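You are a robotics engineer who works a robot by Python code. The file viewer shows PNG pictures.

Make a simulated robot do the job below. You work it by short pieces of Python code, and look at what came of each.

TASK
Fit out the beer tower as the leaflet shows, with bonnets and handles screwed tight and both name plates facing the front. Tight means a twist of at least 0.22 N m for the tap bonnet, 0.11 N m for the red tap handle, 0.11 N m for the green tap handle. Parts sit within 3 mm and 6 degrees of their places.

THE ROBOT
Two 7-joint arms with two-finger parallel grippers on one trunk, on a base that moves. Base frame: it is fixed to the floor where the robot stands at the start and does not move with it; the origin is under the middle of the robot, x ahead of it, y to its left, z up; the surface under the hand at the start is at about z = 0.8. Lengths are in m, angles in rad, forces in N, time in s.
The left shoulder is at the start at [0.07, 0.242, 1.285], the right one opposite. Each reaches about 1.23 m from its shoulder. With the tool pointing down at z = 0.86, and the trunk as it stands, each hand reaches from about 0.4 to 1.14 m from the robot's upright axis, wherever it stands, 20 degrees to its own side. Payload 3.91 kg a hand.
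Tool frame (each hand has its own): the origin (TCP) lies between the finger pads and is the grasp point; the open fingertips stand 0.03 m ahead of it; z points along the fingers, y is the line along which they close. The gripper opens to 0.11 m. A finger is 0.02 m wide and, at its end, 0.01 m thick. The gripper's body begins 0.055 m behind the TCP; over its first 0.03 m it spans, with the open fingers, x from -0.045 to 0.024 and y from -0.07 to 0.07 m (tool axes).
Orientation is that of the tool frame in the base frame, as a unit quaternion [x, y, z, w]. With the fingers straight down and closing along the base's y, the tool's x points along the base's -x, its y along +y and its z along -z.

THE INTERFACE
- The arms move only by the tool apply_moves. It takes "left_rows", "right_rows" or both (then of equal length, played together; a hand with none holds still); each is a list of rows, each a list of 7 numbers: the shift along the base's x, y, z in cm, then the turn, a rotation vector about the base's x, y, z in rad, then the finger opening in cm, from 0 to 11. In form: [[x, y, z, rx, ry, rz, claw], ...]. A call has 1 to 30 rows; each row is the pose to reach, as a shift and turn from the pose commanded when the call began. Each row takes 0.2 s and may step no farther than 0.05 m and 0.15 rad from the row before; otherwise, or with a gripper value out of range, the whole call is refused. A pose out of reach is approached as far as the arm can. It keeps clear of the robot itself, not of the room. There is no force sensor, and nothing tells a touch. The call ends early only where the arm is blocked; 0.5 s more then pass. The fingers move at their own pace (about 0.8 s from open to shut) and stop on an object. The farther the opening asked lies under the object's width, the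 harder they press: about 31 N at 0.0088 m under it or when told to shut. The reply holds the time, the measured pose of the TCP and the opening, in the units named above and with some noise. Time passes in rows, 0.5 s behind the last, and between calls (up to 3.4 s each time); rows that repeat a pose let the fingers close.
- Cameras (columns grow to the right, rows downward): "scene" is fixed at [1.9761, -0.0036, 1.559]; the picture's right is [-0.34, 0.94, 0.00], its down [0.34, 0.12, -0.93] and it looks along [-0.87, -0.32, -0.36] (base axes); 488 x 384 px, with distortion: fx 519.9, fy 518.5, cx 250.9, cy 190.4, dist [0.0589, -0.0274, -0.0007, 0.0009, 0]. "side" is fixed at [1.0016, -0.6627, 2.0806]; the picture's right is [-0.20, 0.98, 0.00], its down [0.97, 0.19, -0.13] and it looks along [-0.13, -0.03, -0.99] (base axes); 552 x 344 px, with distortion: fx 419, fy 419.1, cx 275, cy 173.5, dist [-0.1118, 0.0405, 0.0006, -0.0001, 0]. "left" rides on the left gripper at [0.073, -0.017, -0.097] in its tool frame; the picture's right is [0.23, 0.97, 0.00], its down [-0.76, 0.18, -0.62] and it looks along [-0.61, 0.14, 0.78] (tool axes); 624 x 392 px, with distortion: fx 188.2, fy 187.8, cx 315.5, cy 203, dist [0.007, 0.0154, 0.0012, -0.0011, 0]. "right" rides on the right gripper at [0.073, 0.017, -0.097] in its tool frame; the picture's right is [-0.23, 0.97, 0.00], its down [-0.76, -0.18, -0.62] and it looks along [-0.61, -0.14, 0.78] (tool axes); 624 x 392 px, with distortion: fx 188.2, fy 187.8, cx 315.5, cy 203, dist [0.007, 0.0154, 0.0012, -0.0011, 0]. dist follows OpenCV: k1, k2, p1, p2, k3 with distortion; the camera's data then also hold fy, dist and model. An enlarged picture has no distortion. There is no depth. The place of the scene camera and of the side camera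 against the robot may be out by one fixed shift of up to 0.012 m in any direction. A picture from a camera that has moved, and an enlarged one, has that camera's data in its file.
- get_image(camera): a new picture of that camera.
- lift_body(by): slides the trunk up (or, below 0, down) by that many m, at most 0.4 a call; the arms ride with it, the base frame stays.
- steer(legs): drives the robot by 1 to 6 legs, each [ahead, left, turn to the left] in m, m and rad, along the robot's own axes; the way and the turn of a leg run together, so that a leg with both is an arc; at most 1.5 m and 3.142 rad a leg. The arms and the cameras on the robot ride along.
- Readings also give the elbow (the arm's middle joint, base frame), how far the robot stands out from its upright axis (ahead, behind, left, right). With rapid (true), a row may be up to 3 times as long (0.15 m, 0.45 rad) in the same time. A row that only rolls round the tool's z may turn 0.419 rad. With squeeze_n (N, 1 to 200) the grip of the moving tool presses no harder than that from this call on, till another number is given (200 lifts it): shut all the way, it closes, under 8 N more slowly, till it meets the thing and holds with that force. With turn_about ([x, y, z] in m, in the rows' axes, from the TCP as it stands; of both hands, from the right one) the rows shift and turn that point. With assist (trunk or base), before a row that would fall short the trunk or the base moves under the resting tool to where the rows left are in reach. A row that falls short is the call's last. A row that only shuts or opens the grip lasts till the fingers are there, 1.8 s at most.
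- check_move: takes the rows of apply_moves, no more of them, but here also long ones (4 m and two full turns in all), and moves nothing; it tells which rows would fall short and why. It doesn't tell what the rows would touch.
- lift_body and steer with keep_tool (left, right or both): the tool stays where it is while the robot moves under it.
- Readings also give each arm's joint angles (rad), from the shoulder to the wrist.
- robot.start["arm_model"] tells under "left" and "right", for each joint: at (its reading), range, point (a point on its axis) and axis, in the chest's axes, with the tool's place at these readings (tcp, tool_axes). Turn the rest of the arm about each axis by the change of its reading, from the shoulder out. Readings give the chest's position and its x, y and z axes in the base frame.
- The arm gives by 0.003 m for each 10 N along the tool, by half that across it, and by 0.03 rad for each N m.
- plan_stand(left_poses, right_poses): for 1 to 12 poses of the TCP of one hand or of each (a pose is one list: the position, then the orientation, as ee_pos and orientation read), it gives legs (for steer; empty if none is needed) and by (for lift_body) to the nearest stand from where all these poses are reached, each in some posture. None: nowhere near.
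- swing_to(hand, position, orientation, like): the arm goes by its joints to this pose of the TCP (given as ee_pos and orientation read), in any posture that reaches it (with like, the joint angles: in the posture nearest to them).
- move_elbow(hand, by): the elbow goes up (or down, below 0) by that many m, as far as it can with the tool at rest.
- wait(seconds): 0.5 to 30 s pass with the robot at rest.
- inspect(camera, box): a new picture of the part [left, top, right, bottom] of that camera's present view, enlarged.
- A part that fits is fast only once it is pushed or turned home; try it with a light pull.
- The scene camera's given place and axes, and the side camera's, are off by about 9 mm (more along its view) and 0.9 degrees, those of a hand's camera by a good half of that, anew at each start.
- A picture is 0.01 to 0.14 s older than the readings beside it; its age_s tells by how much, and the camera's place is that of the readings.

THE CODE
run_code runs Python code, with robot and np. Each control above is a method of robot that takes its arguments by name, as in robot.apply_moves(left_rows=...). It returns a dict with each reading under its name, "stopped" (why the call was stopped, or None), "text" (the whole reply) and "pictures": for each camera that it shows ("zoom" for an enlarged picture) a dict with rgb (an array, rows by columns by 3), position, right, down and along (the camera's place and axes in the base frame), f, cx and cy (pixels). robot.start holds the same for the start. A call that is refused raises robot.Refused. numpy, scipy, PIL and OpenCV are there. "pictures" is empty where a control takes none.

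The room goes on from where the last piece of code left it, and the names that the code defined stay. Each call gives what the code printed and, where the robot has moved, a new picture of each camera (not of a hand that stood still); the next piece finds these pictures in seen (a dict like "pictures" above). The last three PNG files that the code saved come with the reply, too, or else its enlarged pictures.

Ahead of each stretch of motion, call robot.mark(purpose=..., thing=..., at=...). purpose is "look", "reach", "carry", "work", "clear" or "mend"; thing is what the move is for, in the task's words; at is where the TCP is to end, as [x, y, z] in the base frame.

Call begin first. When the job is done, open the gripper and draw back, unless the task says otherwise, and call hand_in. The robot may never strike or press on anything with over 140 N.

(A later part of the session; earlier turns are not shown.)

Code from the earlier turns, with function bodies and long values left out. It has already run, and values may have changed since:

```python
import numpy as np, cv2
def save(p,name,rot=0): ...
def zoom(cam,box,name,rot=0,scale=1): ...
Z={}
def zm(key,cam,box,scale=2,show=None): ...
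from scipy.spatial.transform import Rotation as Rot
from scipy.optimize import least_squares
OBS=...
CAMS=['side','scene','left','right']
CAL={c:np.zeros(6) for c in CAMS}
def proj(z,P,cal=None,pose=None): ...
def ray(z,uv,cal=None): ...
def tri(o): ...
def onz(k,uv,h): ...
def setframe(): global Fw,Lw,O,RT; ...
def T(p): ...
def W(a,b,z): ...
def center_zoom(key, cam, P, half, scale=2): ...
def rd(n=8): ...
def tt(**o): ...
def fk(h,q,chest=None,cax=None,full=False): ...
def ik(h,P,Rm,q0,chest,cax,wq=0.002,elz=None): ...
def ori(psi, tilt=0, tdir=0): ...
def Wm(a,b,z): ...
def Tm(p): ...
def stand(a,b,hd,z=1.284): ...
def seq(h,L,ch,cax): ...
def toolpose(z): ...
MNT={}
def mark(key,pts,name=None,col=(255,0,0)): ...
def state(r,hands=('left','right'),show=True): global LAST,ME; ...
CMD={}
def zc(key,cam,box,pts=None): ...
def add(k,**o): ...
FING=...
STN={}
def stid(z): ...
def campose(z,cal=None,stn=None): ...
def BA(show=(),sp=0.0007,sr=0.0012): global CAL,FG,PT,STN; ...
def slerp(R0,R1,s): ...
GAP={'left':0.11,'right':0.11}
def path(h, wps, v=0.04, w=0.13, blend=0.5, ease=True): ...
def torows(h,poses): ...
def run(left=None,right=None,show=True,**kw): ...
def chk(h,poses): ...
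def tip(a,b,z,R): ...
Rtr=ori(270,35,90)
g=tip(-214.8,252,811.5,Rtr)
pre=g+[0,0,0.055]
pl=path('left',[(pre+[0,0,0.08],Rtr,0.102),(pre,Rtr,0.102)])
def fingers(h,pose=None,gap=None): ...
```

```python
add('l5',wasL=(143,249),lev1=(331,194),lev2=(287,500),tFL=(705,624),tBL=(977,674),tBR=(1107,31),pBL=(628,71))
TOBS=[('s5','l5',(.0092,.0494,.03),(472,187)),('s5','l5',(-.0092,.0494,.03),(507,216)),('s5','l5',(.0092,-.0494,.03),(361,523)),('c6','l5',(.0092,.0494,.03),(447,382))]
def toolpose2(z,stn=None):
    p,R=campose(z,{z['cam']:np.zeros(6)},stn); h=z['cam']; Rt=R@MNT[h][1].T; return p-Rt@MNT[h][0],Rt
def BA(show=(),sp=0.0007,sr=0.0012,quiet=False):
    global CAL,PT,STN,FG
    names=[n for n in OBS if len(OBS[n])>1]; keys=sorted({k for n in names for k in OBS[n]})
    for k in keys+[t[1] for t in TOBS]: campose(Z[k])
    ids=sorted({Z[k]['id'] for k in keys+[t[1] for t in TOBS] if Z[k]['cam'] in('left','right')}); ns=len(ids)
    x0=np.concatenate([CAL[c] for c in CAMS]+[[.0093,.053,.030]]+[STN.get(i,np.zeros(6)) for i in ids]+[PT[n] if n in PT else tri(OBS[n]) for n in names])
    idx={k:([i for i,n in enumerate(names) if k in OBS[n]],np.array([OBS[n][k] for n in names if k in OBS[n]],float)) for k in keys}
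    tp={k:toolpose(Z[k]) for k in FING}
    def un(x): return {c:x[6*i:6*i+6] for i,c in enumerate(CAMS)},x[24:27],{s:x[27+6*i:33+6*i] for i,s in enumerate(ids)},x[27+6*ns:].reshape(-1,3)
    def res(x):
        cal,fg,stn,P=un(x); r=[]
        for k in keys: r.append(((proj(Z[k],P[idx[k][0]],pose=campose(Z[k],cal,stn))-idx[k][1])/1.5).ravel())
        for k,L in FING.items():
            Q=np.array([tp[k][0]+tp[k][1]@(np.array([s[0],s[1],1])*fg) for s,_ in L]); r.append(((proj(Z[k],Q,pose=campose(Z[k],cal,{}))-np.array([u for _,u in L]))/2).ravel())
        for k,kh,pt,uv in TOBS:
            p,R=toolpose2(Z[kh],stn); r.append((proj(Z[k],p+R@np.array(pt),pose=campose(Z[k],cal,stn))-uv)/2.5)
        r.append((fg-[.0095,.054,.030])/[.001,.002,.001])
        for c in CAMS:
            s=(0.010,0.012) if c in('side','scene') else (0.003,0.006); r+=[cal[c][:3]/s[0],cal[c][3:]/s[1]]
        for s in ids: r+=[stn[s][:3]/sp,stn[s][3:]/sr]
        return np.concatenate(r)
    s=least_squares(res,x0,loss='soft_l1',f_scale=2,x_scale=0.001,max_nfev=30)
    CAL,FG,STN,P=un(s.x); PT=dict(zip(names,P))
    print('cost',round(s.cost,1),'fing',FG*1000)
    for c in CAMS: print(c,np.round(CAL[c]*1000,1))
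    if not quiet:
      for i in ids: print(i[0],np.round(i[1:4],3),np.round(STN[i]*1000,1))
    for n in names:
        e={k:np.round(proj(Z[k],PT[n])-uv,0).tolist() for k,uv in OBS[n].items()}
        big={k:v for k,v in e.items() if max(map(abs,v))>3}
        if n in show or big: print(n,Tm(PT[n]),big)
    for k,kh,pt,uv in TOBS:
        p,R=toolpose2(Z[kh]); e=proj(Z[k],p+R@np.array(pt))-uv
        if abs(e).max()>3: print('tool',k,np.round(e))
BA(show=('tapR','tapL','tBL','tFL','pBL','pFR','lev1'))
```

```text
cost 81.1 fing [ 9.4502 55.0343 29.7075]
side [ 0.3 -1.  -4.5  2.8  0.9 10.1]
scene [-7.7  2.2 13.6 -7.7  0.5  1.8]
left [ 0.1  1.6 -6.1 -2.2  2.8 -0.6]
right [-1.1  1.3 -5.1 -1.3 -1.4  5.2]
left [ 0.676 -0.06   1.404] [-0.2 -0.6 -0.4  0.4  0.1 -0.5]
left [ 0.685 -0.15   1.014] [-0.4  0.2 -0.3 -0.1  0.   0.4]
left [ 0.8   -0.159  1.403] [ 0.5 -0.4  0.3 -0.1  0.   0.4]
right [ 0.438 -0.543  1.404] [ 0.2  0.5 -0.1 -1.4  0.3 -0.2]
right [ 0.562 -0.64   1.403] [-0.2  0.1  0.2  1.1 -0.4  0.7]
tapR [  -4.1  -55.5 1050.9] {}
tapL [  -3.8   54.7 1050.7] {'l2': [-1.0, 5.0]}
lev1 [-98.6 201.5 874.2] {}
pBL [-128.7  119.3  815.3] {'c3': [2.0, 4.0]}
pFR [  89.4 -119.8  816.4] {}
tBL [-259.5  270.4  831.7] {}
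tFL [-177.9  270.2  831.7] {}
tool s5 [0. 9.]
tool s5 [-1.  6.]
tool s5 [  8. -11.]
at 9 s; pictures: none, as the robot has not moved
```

```python
TOBS=[('s5','l5',(.0095,.0512,.03),(472,187)),('s5','l5',(-.0095,.0512,.03),(507,216)),('s5','l5',(.0095,-.0512,.03),(361,523)),('c6','l5',(.0095,.0512,.03),(447,382))]
del OBS['tapL']['l2']
BA(show=('tapR','tapL','tBL','tFL','pBL','pFR','lev1'))
setframe(); print(O)
def fingers(h,pose=None,gap=None):
    p,R=ME[h] if pose is None else pose; g=(LAST[h+'_finger_gap'] if gap is None else gap)/2
    return [np.array([p+R@np.array([x,s*g,z]) for x,z in((-.0095,-.02),(-.0095,.03),(.0095,.03),(.0095,-.02))]) for s in(-1,1)]
for n in PT: print(n,Tm(PT[n]),end='; ')
mark('c6',fingers('left')+fingers('left',gap=.1224)); mark('s5',fingers('left'))
```

```text
cost 64.2 fing [ 9.4906 55.2702 29.5895]
side [ 0.3 -1.  -5.3  2.9  1.1  9.7]
scene [-7.3  0.7 13.2 -8.2  0.4  1.5]
left [ 0.   1.7 -6.9 -2.6  3.4 -0.1]
right [-1.1  1.5 -5.8 -1.4 -1.1  5.2]
left [ 0.676 -0.06   1.404] [-0.4 -0.9 -0.4  0.1 -0.1 -0.3]
left [ 0.685 -0.15   1.014] [-0.3  0.3 -0.2 -0.1  0.1  0.4]
left [ 0.8   -0.159  1.403] [ 0.5 -0.2  0.3  0.2  0.1  0.2]
right [ 0.438 -0.543  1.404] [ 0.2  0.5 -0.1 -1.4  0.3 -0.2]
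right [ 0.562 -0.64   1.403] [-0.3  0.2  0.2  1.  -0.4  0.7]
tapR [  -4.3  -55.4 1051.6] {}
tapL [  -3.9   54.9 1051.8] {}
lev1 [-98.9 201.7 874.9] {}
pBL [-128.9  119.6  816. ] {'c3': [2.0, 4.0], 'l5': [-0.0, -4.0]}
pFR [  89.2 -119.6  817. ] {}
tBL [-259.7  270.7  832.4] {}
tFL [-178.2  270.4  832.5] {}
tool s5 [-0.  4.]
tool s5 [ 4. -4.]
[ 0.8288 -0.4488  0.    ]
tapR [  -0.2  -55.1 1051.6]; tapL [   0.2   55.1 1051.8]; lev1 [-94.8 202.  874.9]; lev2 [-94.7 261.9 874.8]; wasL [-14.6 201.7 817.9]; wasR [ 128.4 -154.3  817.3]; bon1 [-137.7 -191.1  831. ]; bon2 [ -36.  -224.4  830.2]; hred [ -95.9 -148.6  903.6]; hgrn [ -96.6 -213.8  903.1]; pBR [-125.6 -119.   816.8]; pBL [-124.9  119.8  816. ]; pFR [  93.3 -119.3  817. ]; pFL [ 93.6 119.1 816.9]; bBL [-283.7  306.9  808. ]; bFR [ 153.6 -253.1  807.3]; bBR [-285.4 -252.2  808.7]; tBR [-256.    83.7  832.3]; tBL [-255.6  270.9  832.4]; tFL [-174.1  270.7  832.5]; tFR [-174.5   84.5  833.2]; hR_BR [ -86.6 -101.1 1058.4]; hR_BL [ -87.1  -42.1 1059.1]; hR_FL [ -74.   -42.1 1059.8]; hR_FR [ -73.5 -100.8 1059. ]; hL_BR [ -86.4   43.4 1059.5]; hL_BL [ -86.6  102.2 1059.5]; hL_FL [ -73.5  102.2 1059.7]; hL_FR [ -73.3   43.1 1059.2]; rB_R [ -7.2 -69.3 825.5]; rB_L [ -7.2  69.9 826.4]; rF_R [ 86.5 -69.5 825.8]; rF_L [ 85.8  69.3 825.8]; rR_B [  9.8 -99.5 826. ]; rR_F [ 69.2 -99.  826.2]; rL_B [ 10.3  99.1 825.8]; rL_F [ 69.6  99.2 826.1]; tabB [-234.9 -124.5  857.4]; tabF [-201.4 -123.1  844. ]; gBR [-250.3 -210.2  826.6]; gBL [-250.2  -35.8  826.9]; gFR [-180.2 -211.   823.8]; gFL [-180.7  -36.   827.2];
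at 9 s; pictures: c6.png, s5.png
```

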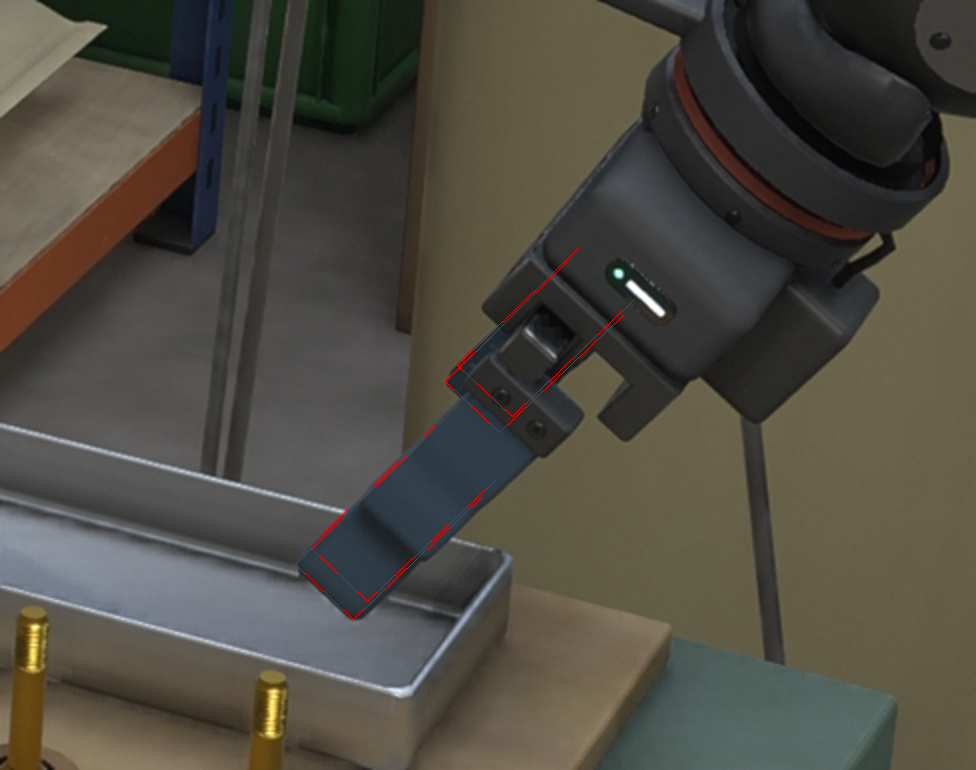

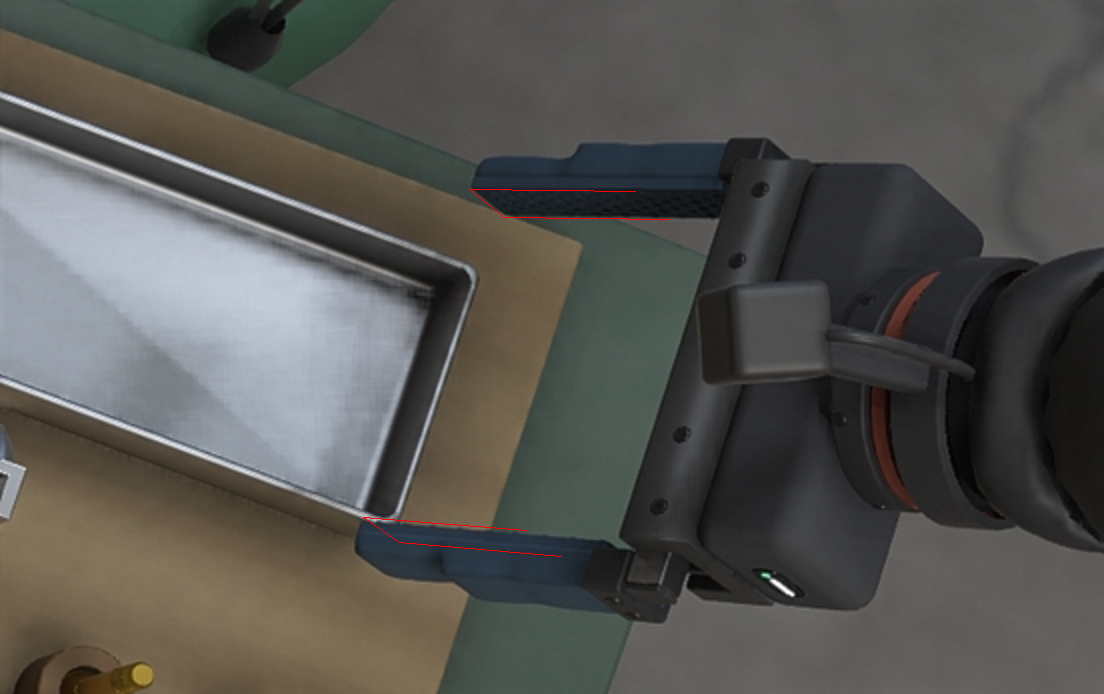

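```python
OFF={'left':ME['left'][0]-CMD['left'][0],'right':np.zeros(3)}
g=tip(-215,251.5,819,Rtr)
robot.mark(purpose='reach',thing='drip tray',at=g.tolist())
r=run(left=path('left',[(g-OFF['left'],Rtr,0.098)],v=0.025))
zc('l6','left',[140,0,480,230]); mark('l6',[PT[n] for n in('tBR','tBL','tFL','tFR','lev1','lev2','wasL','pBL')]+fingers('left'))
```

```text
left: tcp [-213.4  265.8  843. ] read-cam [ 2.4  1.7 -0.9] [ 0.  1. -1.] gap 98.1 q [ 1.17  0.61 -1.86  1.99 -1.89  0.66 -0.37] elbow [-365.5  823.7 1176.8]
   meas-cmd [0.4 0.  1.4] rot(mrad) [-2.5 -0.2  1. ]
t 9.6 stopped None chest [0.1337, -0.1017, 1.3651] base [0.126, -0.0964, 0.004]
at 10 s; pictures: scene, left, side, l6.png
```

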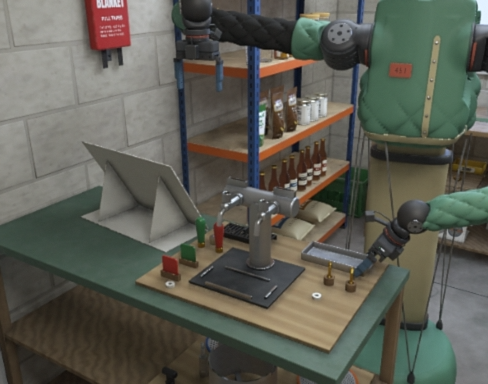

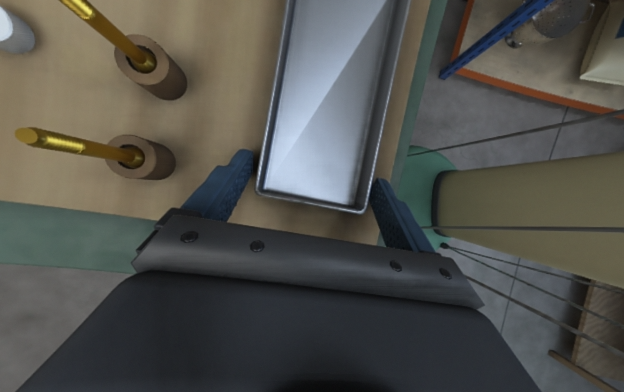

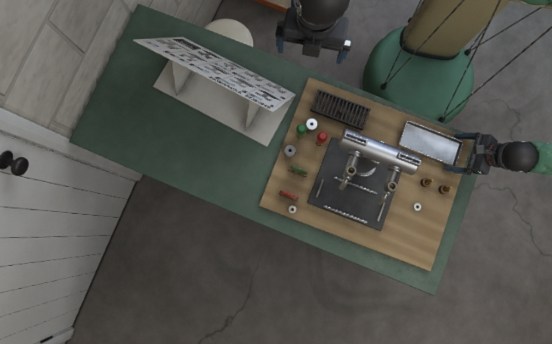

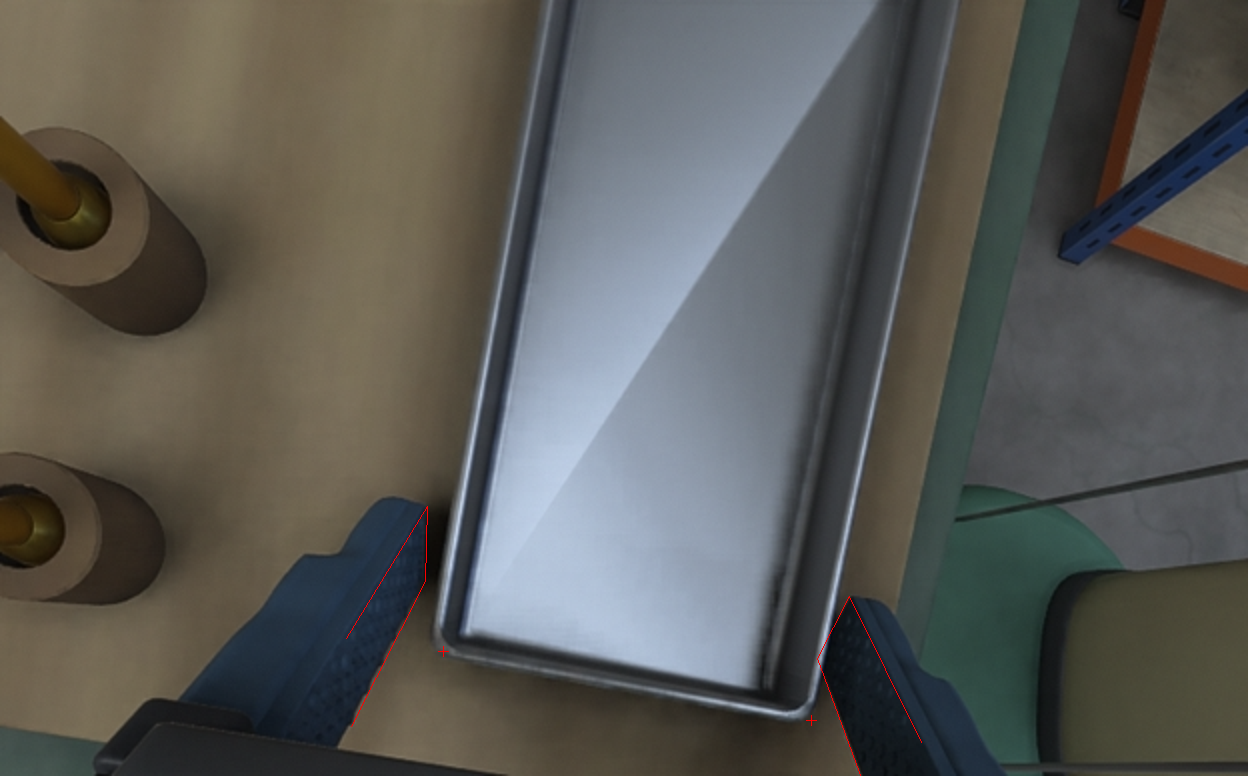

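```python
def hold(h,g,n=1): return [(CMD[h][0],CMD[h][1],g)]*n
g=tip(-215,251,818,Rtr)
robot.mark(purpose='reach',thing='drip tray',at=g.tolist())
r=run(left=[(g,Rtr,0.09),(g,Rtr,0.07),(g,Rtr,0.07),(g,Rtr,0.07)])
dst=g+RT@np.array([0.2547,-0.1775,0.0087])
robot.mark(purpose='carry',thing='drip tray',at=dst.tolist())
up=np.array([0,0,1.])
pl=path('left',[(g+up*0.095,Rtr,0.07),(g+RT@[0.24,0,0.095],Rtr,0.07),(dst+RT@[0,0.06,0.035],Rtr,0.07),(dst+up*0.02,Rtr,0.07)],v=0.035); chk('left',pl)
r=run(left=pl[:5])
zc('l7','left',[140,0,480,230]); center_zoom('c7','scene',Wm(-215,178,900),60)
```

```text
left: tcp [-215.   270.6  845.2] read-cam [0.5 0.8 0.9] [-1.  0. -0.] gap 84.9 q [ 1.18  0.62 -1.86  1.99 -1.89  0.66 -0.38] elbow [-365.7  827.5 1176.5]
   meas-cmd [0.  2.4 2.6] rot(mrad) [-1.7  0.3 -1.2]
t 10.7 stopped None chest [0.1336, -0.1016, 1.3651] base [0.126, -0.0964, 0.004]
18 rows: every row is in reach
left: tcp [-181.4  268.9  937.7] read-cam [ 0.4  1.3 -0.4] [2. 3. 1.] gap 84.9 q [ 1.29  0.63 -1.8   2.04 -1.75  0.75 -0.38] elbow [-348.4  834.5 1230.5]
   meas-cmd [-1.2  0.7  0.2] rot(mrad) [6.9 1.5 0.8]
t 12.3 stopped None chest [0.1335, -0.1018, 1.3662] base [0.126, -0.0964, 0.004]
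at 12 s; pictures: scene, left, side, l7.png, c7.png
```

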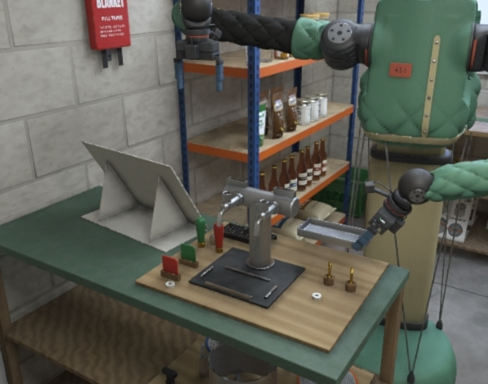

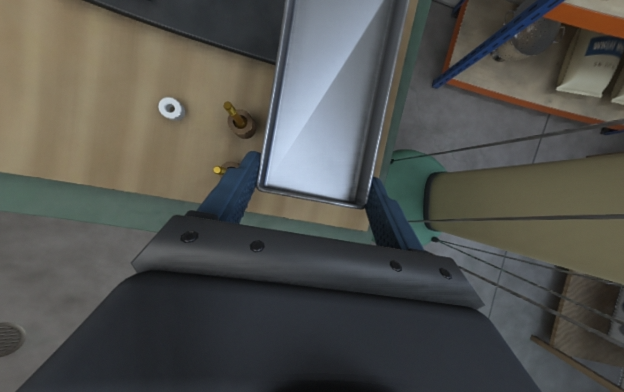

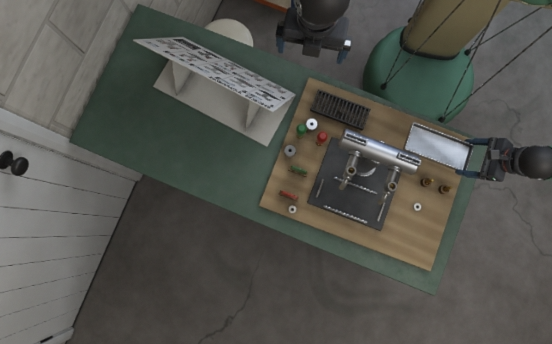

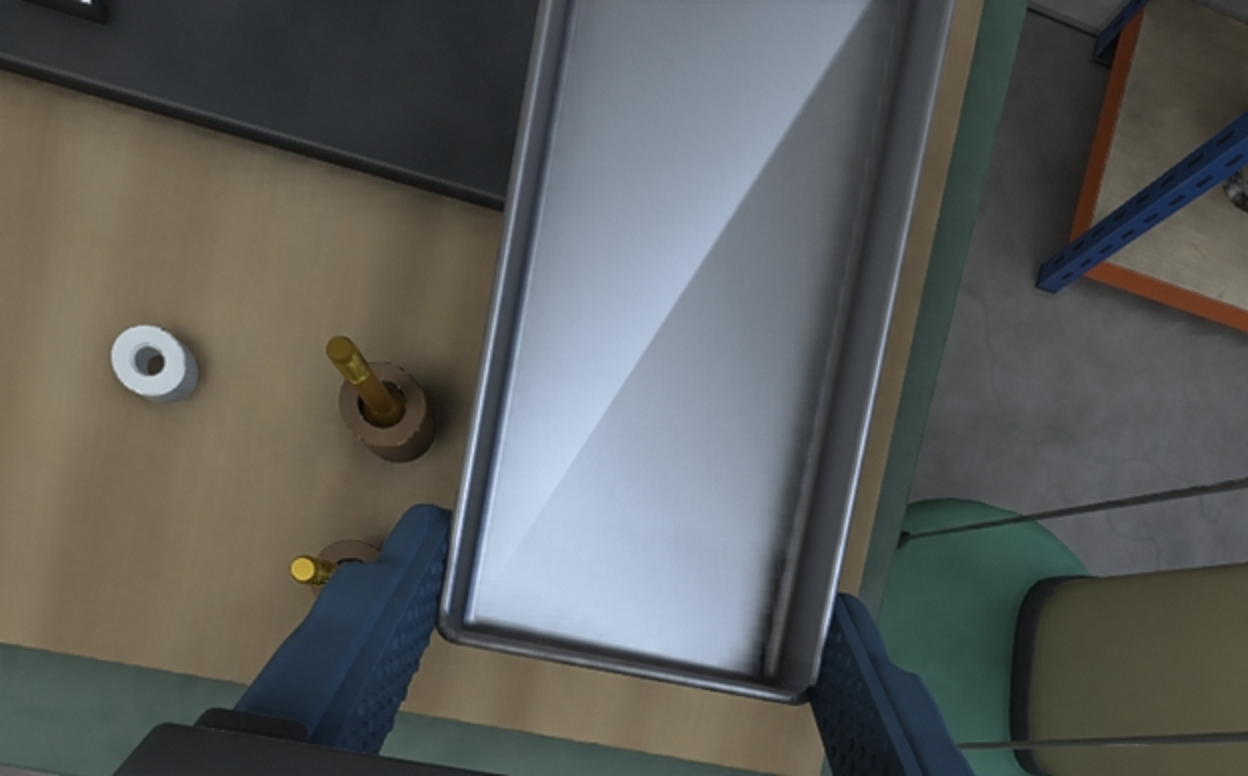

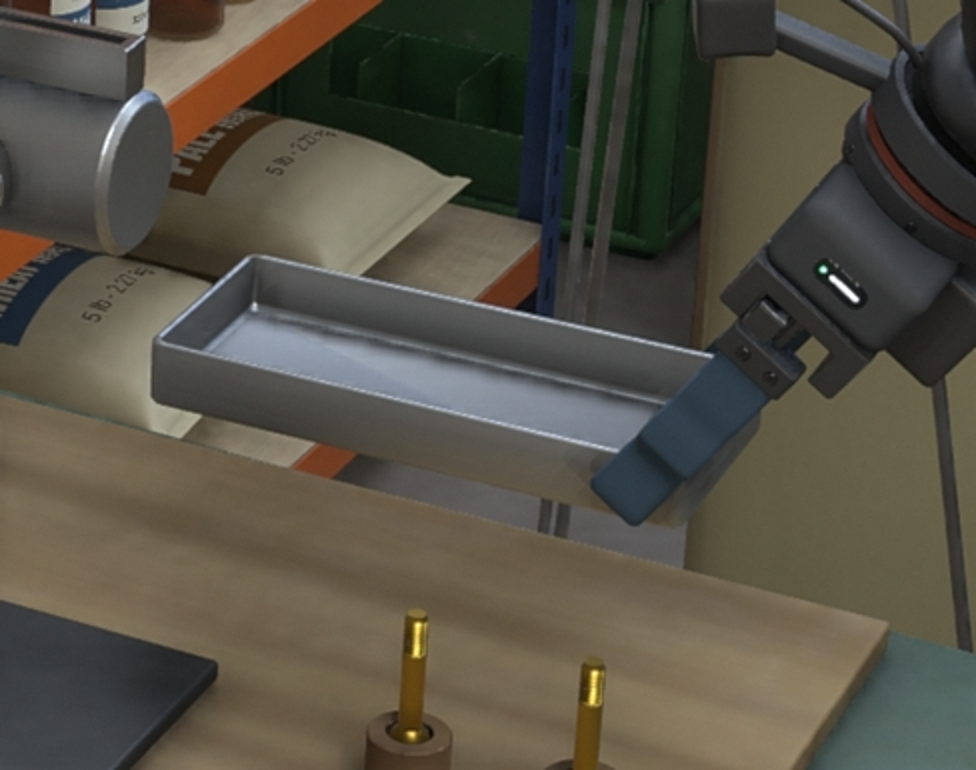

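```python
r=run(left=pl[5:])
center_zoom('s6','side',Wm(40,0,840),55); center_zoom('c8','scene',Wm(40,20,870),62); zc('l8','left',[140,0,480,230])
```

```text
left: tcp [ 38.7  91.1 868.7] read-cam [-1.3 -0.7 -1.3] [-0.  1.  1.] gap 84.9 q [ 1.23  0.14 -1.73  1.31 -1.45  0.79 -0.73] elbow [-237.3  603.1 1179.3]
   meas-cmd [-1.   0.3 -2.6] rot(mrad) [3.  0.9 1.3]
t 15.5 stopped None chest [0.1354, -0.1046, 1.3636] base [0.126, -0.0964, 0.004]
at 16 s; pictures: scene, left, side, s6.png, c8.png, l8.png
```

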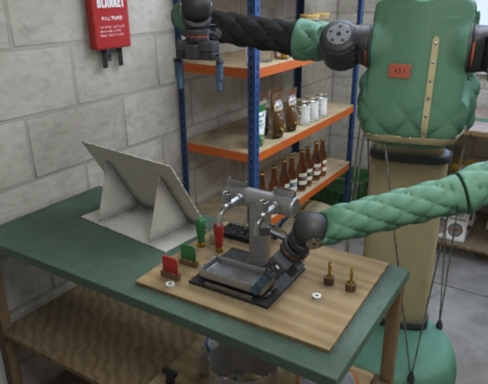

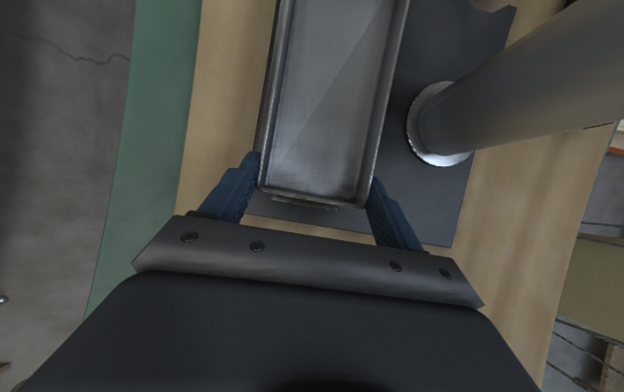

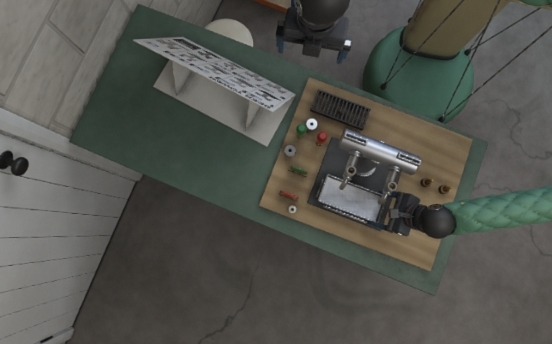

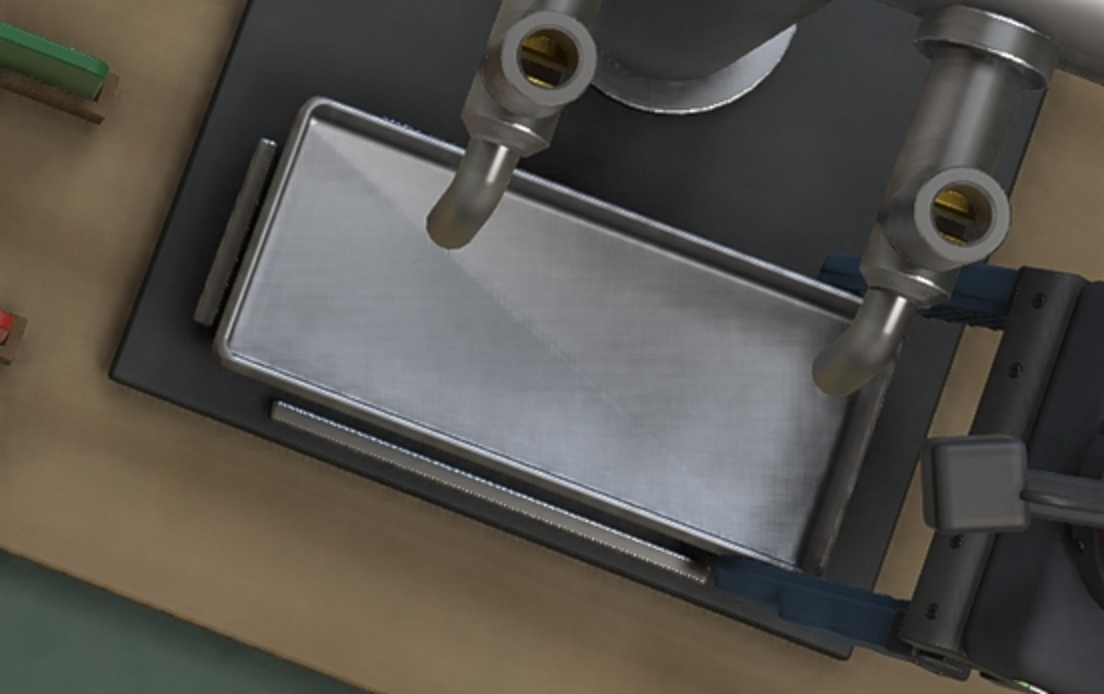

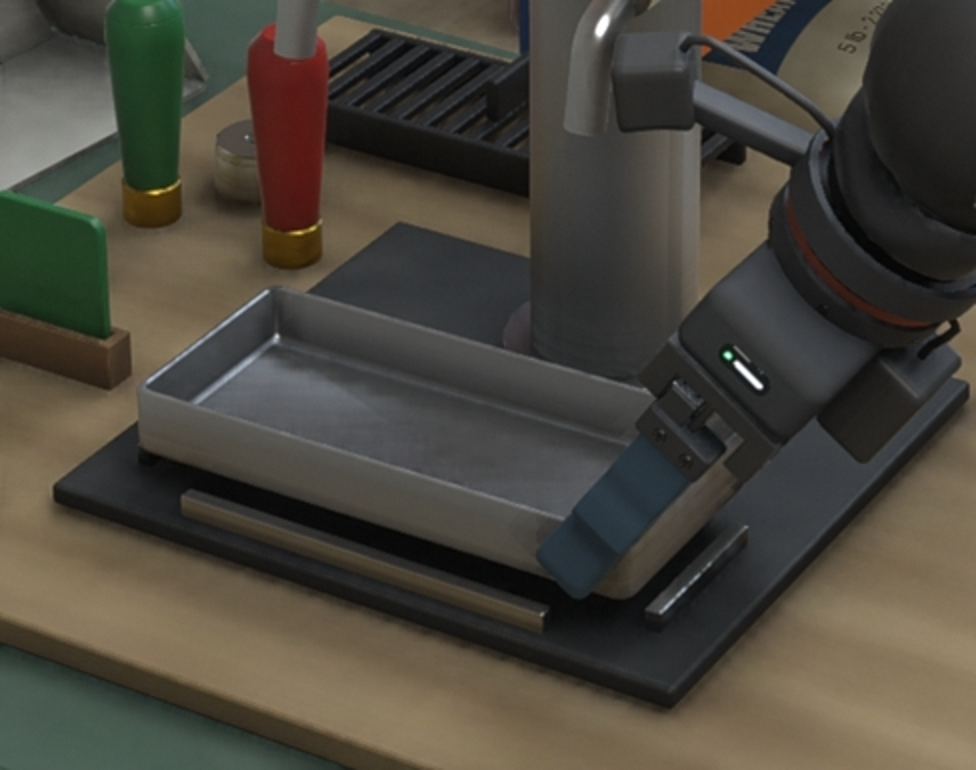

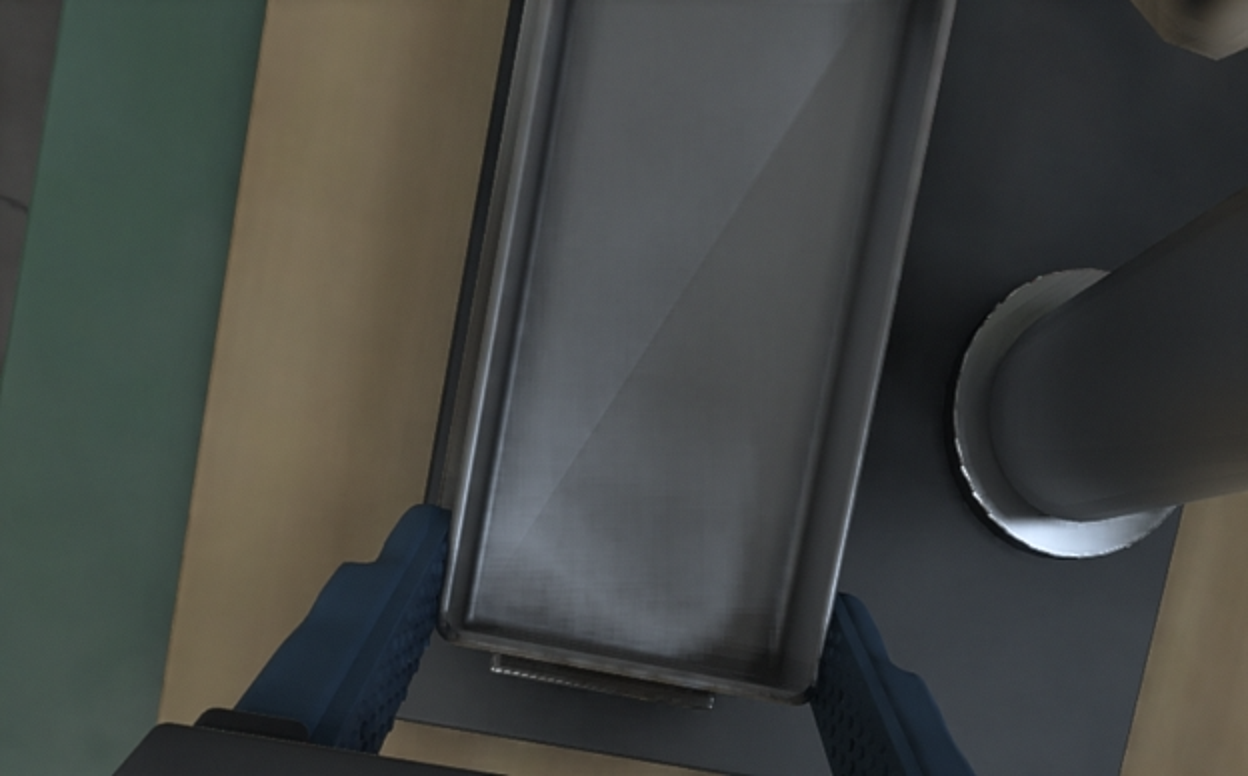

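```python
tt(s6=(314,99),c8=(275,287)); tt(s6=(219,350),c8=(143,385))
def box(a,b,z,da,db): return np.array([Wm(a+x*da,b+y*db,z) for x,y in((1,1),(1,-1),(-1,-1),(-1,1),(1,1))])
for k in('s6','c8'): mark(k,[box(39.6,0,849,42.5,95),box(39.6,0,826,44,96.3)])
print(Tm(onz('l8',(493,668),0.826)),Tm(onz('l8',(711,705),0.826)),Tm(onz('l8',(440,632),0.8505)),Tm(onz('l8',(808,702),0.8505)))
```

```text
[ -2.7 -92.9 855.5] {'s6': [0.0, -0.0], 'c8': [-0.0, 0.0]}
[ 77.8 -93.1 856.4] {'s6': [3.0, -1.0], 'c8': [-3.0, 1.0]}
[ 70.1  99.7 826. ] [ 11.4  99.  826. ] [ 80.6  92.3 850.5] [ -5.1  92.6 850.5]
at 16 s; pictures: s6.png, c8.png
```

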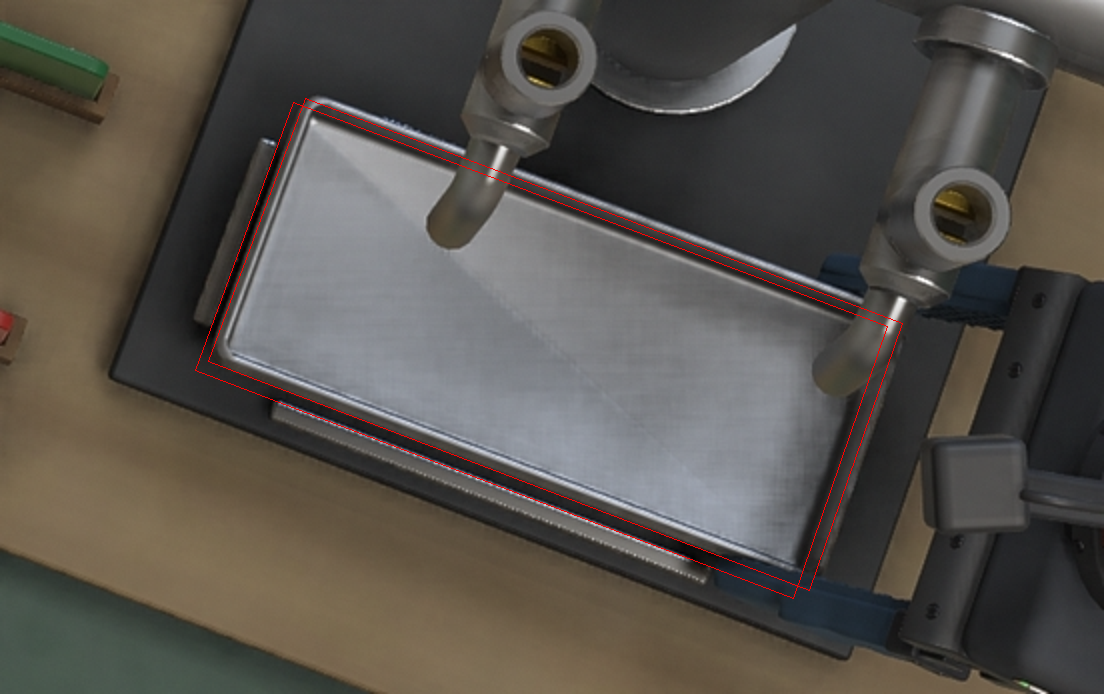

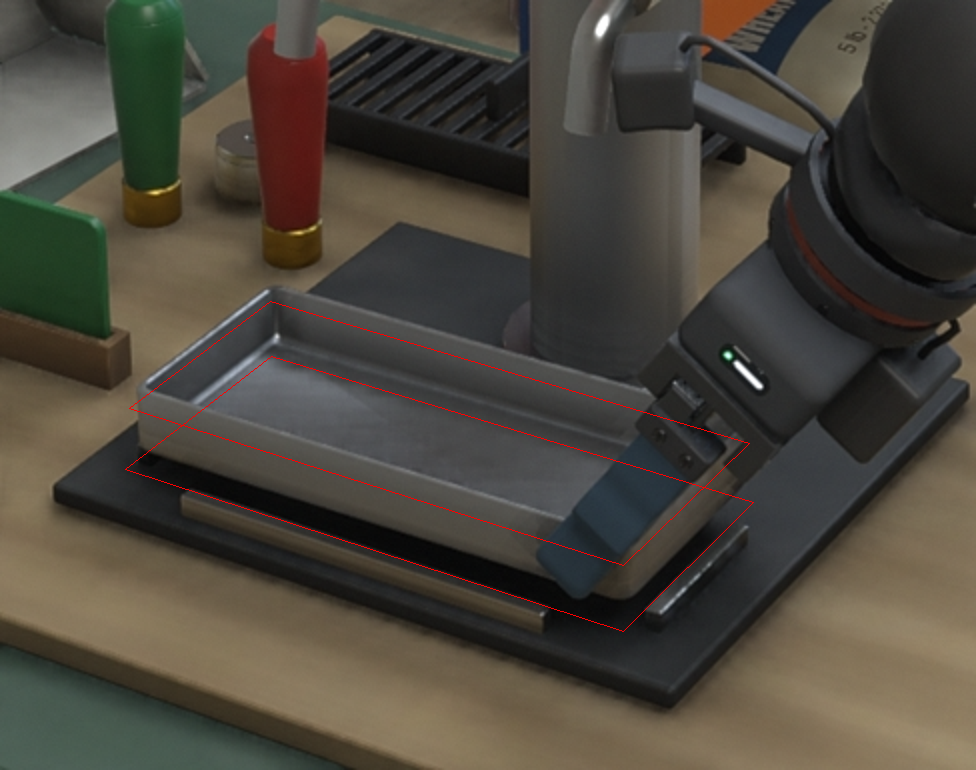

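```python
def rel(h,da,db,dz): return CMD[h][0]+RT@np.array([da,db,dz])/1000
R=CMD['left'][1]
robot.mark(purpose='carry',thing='drip tray',at=rel('left',1.8,-0.5,-16).tolist())
r=run(left=[(rel('left',1.8,-0.5,z),R,0.07) for z in(-2,-6,-11,-15,-16)])
center_zoom('s6','side',Wm(40,0,840),55); center_zoom('c8','scene',Wm(40,20,870),62)
for k in('s6','c8'): mark(k,[box(39.6,0,841,42.5,95)])
```

```text
left: tcp [ 40.8  92.7 855.2] read-cam [ 0.7  2.2 -0.1] [ 0.  1. -0.] gap 84.9 q [ 1.21  0.14 -1.72  1.29 -1.45  0.78 -0.75] elbow [-239.   597.3 1169.3]
   meas-cmd [-0.7  2.5 -0.1] rot(mrad) [3.1 0.3 0.2]
t 17.1 stopped None chest [0.1354, -0.1049, 1.3636] base [0.126, -0.0964, 0.004]
at 17 s; pictures: scene, left, side, s6.png, c8.png
```

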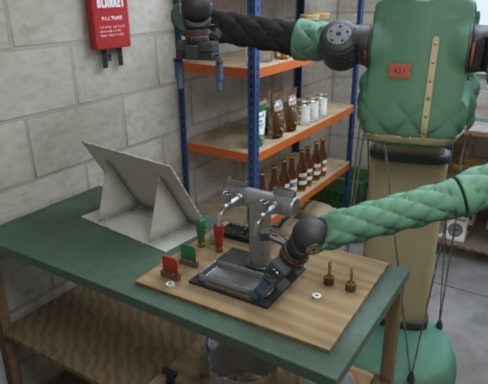

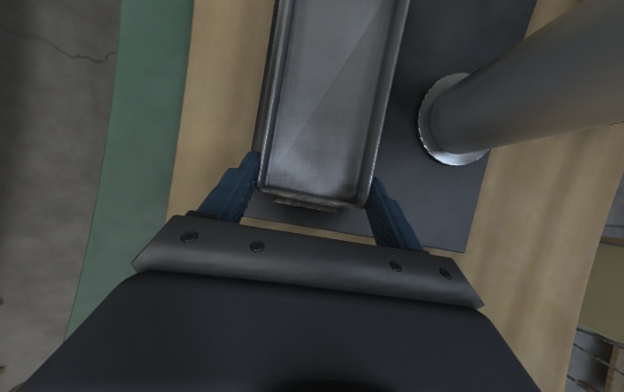

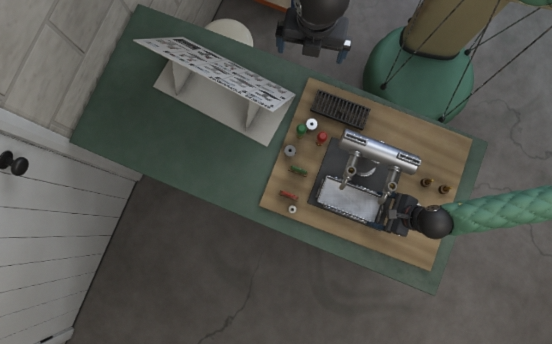

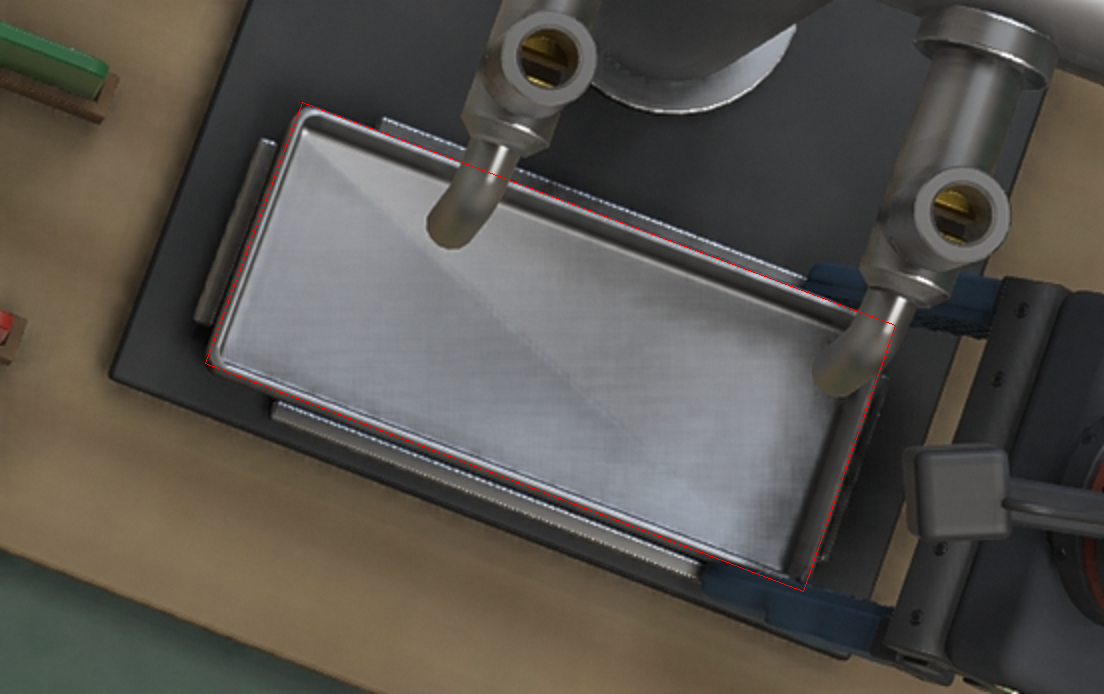

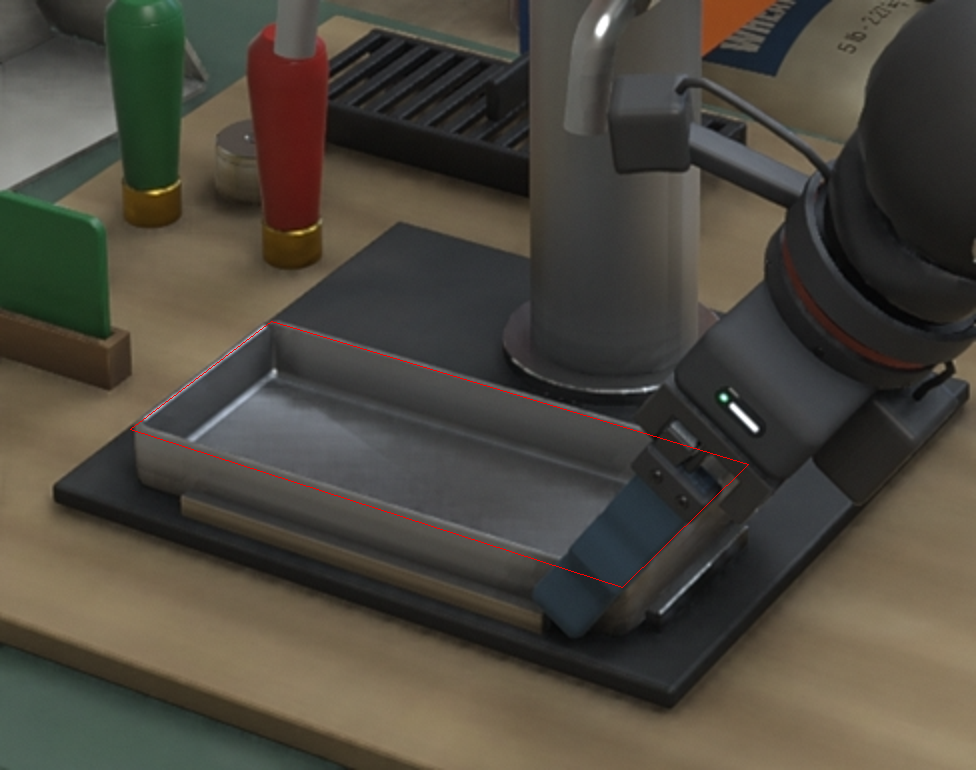

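```python
def cyl(p0,p1,r,st=4):
    p0=np.array(p0,float);p1=np.array(p1,float); d=p1-p0; L=np.linalg.norm(d); d/=L
    u=np.cross(d,[1,0,0] if abs(d[0])<.9 else [0,1,0]); u/=np.linalg.norm(u); v=np.cross(d,u); out=[]
    for s in np.linspace(0,L,int(L/st)+2):
        for t in np.linspace(0,2*np.pi,int(6.3*r/st)+4,endpoint=False): out.append(p0+d*s+r*(u*np.cos(t)+v*np.sin(t)))
    return np.array(out)
def bx(a0,a1,b0,b1,z0,z1,st=4):
    g=np.meshgrid(*[np.linspace(l,h,int((h-l)/st)+2) for l,h in((a0,a1),(b0,b1),(z0,z1))]); return np.stack(g,-1).reshape(-1,3)
def quad(p0,p1,p2,n=40):
    p0,p1,p2=map(np.array,(p0,p1,p2)); return np.array([p0+(p1-p0)*s+(p2-p0)*t for s in np.linspace(0,1,n) for t in np.linspace(0,1,n)])
lt=T(tri(dict(side0=(276,113),scene0=(170,166))))*1000; print('leaflet',lt,Tm(onz('s2',(326,118),0.81)),Tm(onz('s2',(148,250),lt[2]/1000)),Tm(onz('c2',(471,199),0.81)))
OB={'column':cyl((-80,0,816),(-80,0,1000),31),'bar':cyl((-80,-107,1013),(-80,107,1013),31),'holdR':bx(-87,-73,-102,-42,1040,1060),'holdL':bx(-87,-73,42,102,1040,1060),
 'leaflet':quad((-66,-285,1066),(-118,-700,1066),(-217,-268,808)),'hred':cyl((-96,-148.6,808),(-96,-148.6,904),15),'hgrn':cyl((-96.6,-213.8,808),(-96.6,-213.8,904),15),
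 'pgrn':bx(11,17,-204,-154,808,872),'pred':bx(92,98,-204,-154,808,872),'lev1':cyl((-95,202,808),(-95,202,875),4),'lev2':cyl((-95,262,808),(-95,262,875),4)}
for n,b in(('R',-55),('L',55)):
    OB['tap'+n]=np.r_[cyl((0,b,1013),(0,b,1052),13.5),cyl((-50,b,1013),(20,b,1013),13.5),cyl((-52,b,1013),(-42,b,1013),20),cyl((20,b,1013),(34,b,1000),7),cyl((34,b,1000),(37,b,970),7)]
def sdbox(q,lo,hi):
    d=np.maximum(np.array(lo)-q,q-np.array(hi)); return np.linalg.norm(np.maximum(d,0),axis=1)+np.minimum(d.max(1),0)
def handdist(h,P,R,gap,pts):
    q=(pts-T(P)*1000)@(RT.T@R); g=gap*500; sg=-1 if h=='left' else 1
    D={'finger':np.minimum(sdbox(np.c_[q[:,0],abs(q[:,1]),q[:,2]],(-10,g,5),(10,g+10,30)),sdbox(np.c_[q[:,0],abs(q[:,1]),q[:,2]],(-11,g,-55),(11,g+15,5))),
     'body':sdbox(q,(-24,-60,-100),(24,60,-55)),'block':sdbox(q,(-45,-17,-100),(-20,17,-55)),
     'flange':np.maximum(np.hypot(q[:,0],q[:,1])-37,np.maximum(q[:,2]+98,-160-q[:,2])),'ball':np.linalg.norm(q-[0,0,-190],axis=1)-53,
     'cam':np.linalg.norm(q-[81,sg*19,-107],axis=1)-22}
    k=min(D,key=lambda k:D[k].min()); return D[k].min(),k
def clear(h,poses,skip=(),arm=True):
    q=np.array(LAST[h+'_joint angles']); ch=np.array(LAST['chest position'])+[0.005,-0.002,-0.003]; cax=LAST['chest axes']; best={}; qs=[]
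    for i,(P,R,g) in enumerate(poses):
        if arm: q,e,er,pts=ik(h,P,R,q,ch,cax); qs.append(q); A,B=T(pts[3])*1000,T(pts[5])*1000
        for n,o in OB.items():
            if n in skip: continue
            d,k=handdist(h,P,R,g,o)
            if arm:
                t=np.clip((o-A)@(B-A)/((B-A)@(B-A)),0,1); da=np.linalg.norm(o-A-t[:,None]*(B-A),axis=1).min()-55
                if da<d: d,k=da,'forearm'
            if n not in best or d<best[n][0]: best[n]=(round(d,1),k,i)
    print(h,len(poses),{n:v for n,v in best.items() if v[0]<40})
    if arm: print('   q min',np.round(np.min(qs,0),2),'max',np.round(np.max(qs,0),2),'end elbow',np.round(A))
Rlv=ori(310)
p0=CMD['left'][0]
pl=hold('left',0.097,2)+[(p,R,0.097 if i<4 else g) for i,(p,R,g) in enumerate(path('left',[(rel('left',0,35,45),Rtr,0.097),(rel('left',0,110,100),slerp(Rtr,Rlv,.4),0.06),(tip(-94.8,202,915,Rlv),Rlv,0.03)]))]
clear('left',pl); chk('left',pl)
Rg=ori(180,28,180); gg=tip(-214,-123.3,833.5,Rg)
pr=path('right',[(gg+up*0.14,Rg,0.04),(gg+up*0.05,Rg,0.03)])
clear('right',pr); chk('right',pr)
```

```text
leaflet [ -64.4248 -285.2708 1065.6068] [-215.4 -271.2  810. ] [ -67.4 -291.9 1065.6] [-201.  -261.8  810. ]
left 13 {'bar': (np.float64(34.5), 'cam', 12), 'tapL': (np.float64(10.5), 'cam', 0)}
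   q min [ 1.21  0.13 -1.96  1.26 -1.69  0.79 -0.77] max [ 1.53  0.27 -1.72  1.76 -1.44  1.18  0.52] end elbow [-213.  649. 1328.]
13 rows: every row is in reach
right 13 {}
   q min [ 0.46  1.51 -1.21  2.19 -2.76  1.03 -2.58] max [ 0.69  1.79 -0.48  2.48 -1.37  1.68 -1.67] end elbow [-500. -531. 1304.]
13 rows: every row is in reach
at 17 s; pictures: scene, side
```

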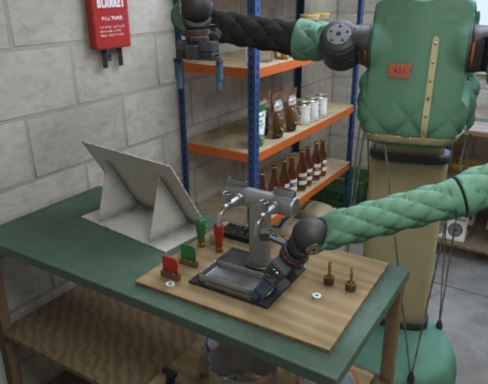

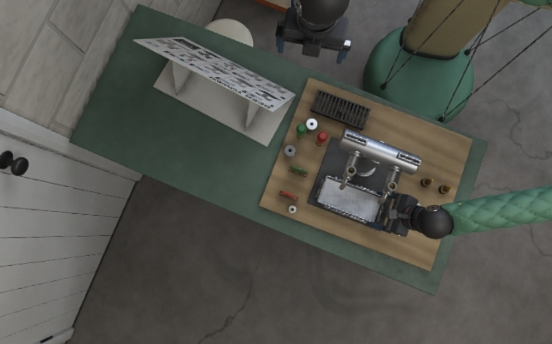

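```python
robot.mark(purpose='clear',thing='drip tray',at=pl[-1][0].tolist())
r=run(left=pl)
robot.mark(purpose='reach',thing='drip grate',at=gg.tolist())
r=run(right=pr)
zc('r6','right',[130,20,490,250]); zc('l9','left',[130,20,490,250]); center_zoom('s6','side',Wm(40,0,840),55); mark('s6',[box(39.6,0,841,42.5,95)])
for k in('r6','l9'):
    z=Z[k]; H,Wd=z['rgb'].shape[:2]
    print(k,{n:np.round(proj(z,P)).astype(int).tolist() for n,P in PT.items() if 0<proj(z,P)[0]<2*Wd and 0<proj(z,P)[1]<2*H})
```

```text
left: tcp [-94.7 203.5 950.4] read-cam [-2.8  1.4 -0.5] [-3. -0. -0.] gap 29.9 q [ 1.56  0.23 -1.98  1.78 -1.69  1.17  0.53] elbow [-219.5  653.6 1342.8]
   meas-cmd [0.1 1.5 5.4] rot(mrad) [ 3.2 -2.9 -0.3]
t 20.8 stopped None chest [0.1349, -0.1047, 1.3658] base [0.126, -0.0964, 0.004]
right: tcp [-231.  -124.9  911.9] read-cam [-1.6  1.8 -0.3] [-2.  2. -1.] gap 30.3 q [ 0.31  1.51 -1.07  2.42 -2.77  1.03 -1.67] elbow [-513.3 -527.6 1310.3]
   meas-cmd [-2.9 -1.6  1.9] rot(mrad) [ 1.5 -3.6  1.8]
t 24.8 stopped None chest [0.1349, -0.1037, 1.3666] base [0.126, -0.0964, 0.004]
r6 {'wasR': [684, 683], 'bon1': [504, 542], 'bon2': [519, 642], 'hred': [650, 727], 'hgrn': [496, 751], 'pBR': [682, 490], 'pFR': [725, 661], 'pFL': [1082, 598], 'bFR': [570, 700], 'rB_R': [802, 602], 'rB_L': [1070, 555], 'rF_R': [798, 657], 'rF_L': [1011, 620], 'rR_B': [750, 624], 'rR_F': [755, 657], 'rL_B': [1114, 558], 'rL_F': [1070, 602], 'tabB': [615, 378], 'tabF': [643, 425], 'gBR': [248, 320], 'gBL': [1000, 111], 'gFR': [400, 476], 'gFL': [930, 361]}
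l9 {'lev1': [645, 440], 'lev2': [497, 544], 'wasL': [485, 156], 'pBL': [892, 298], 'bBL': [693, 744], 'tBR': [1122, 535], 'tBL': [724, 725], 'tFL': [626, 625], 'tFR': [1067, 371]}
at 25 s; pictures: scene, right, left, side, r6.png, l9.png, s6.png
```

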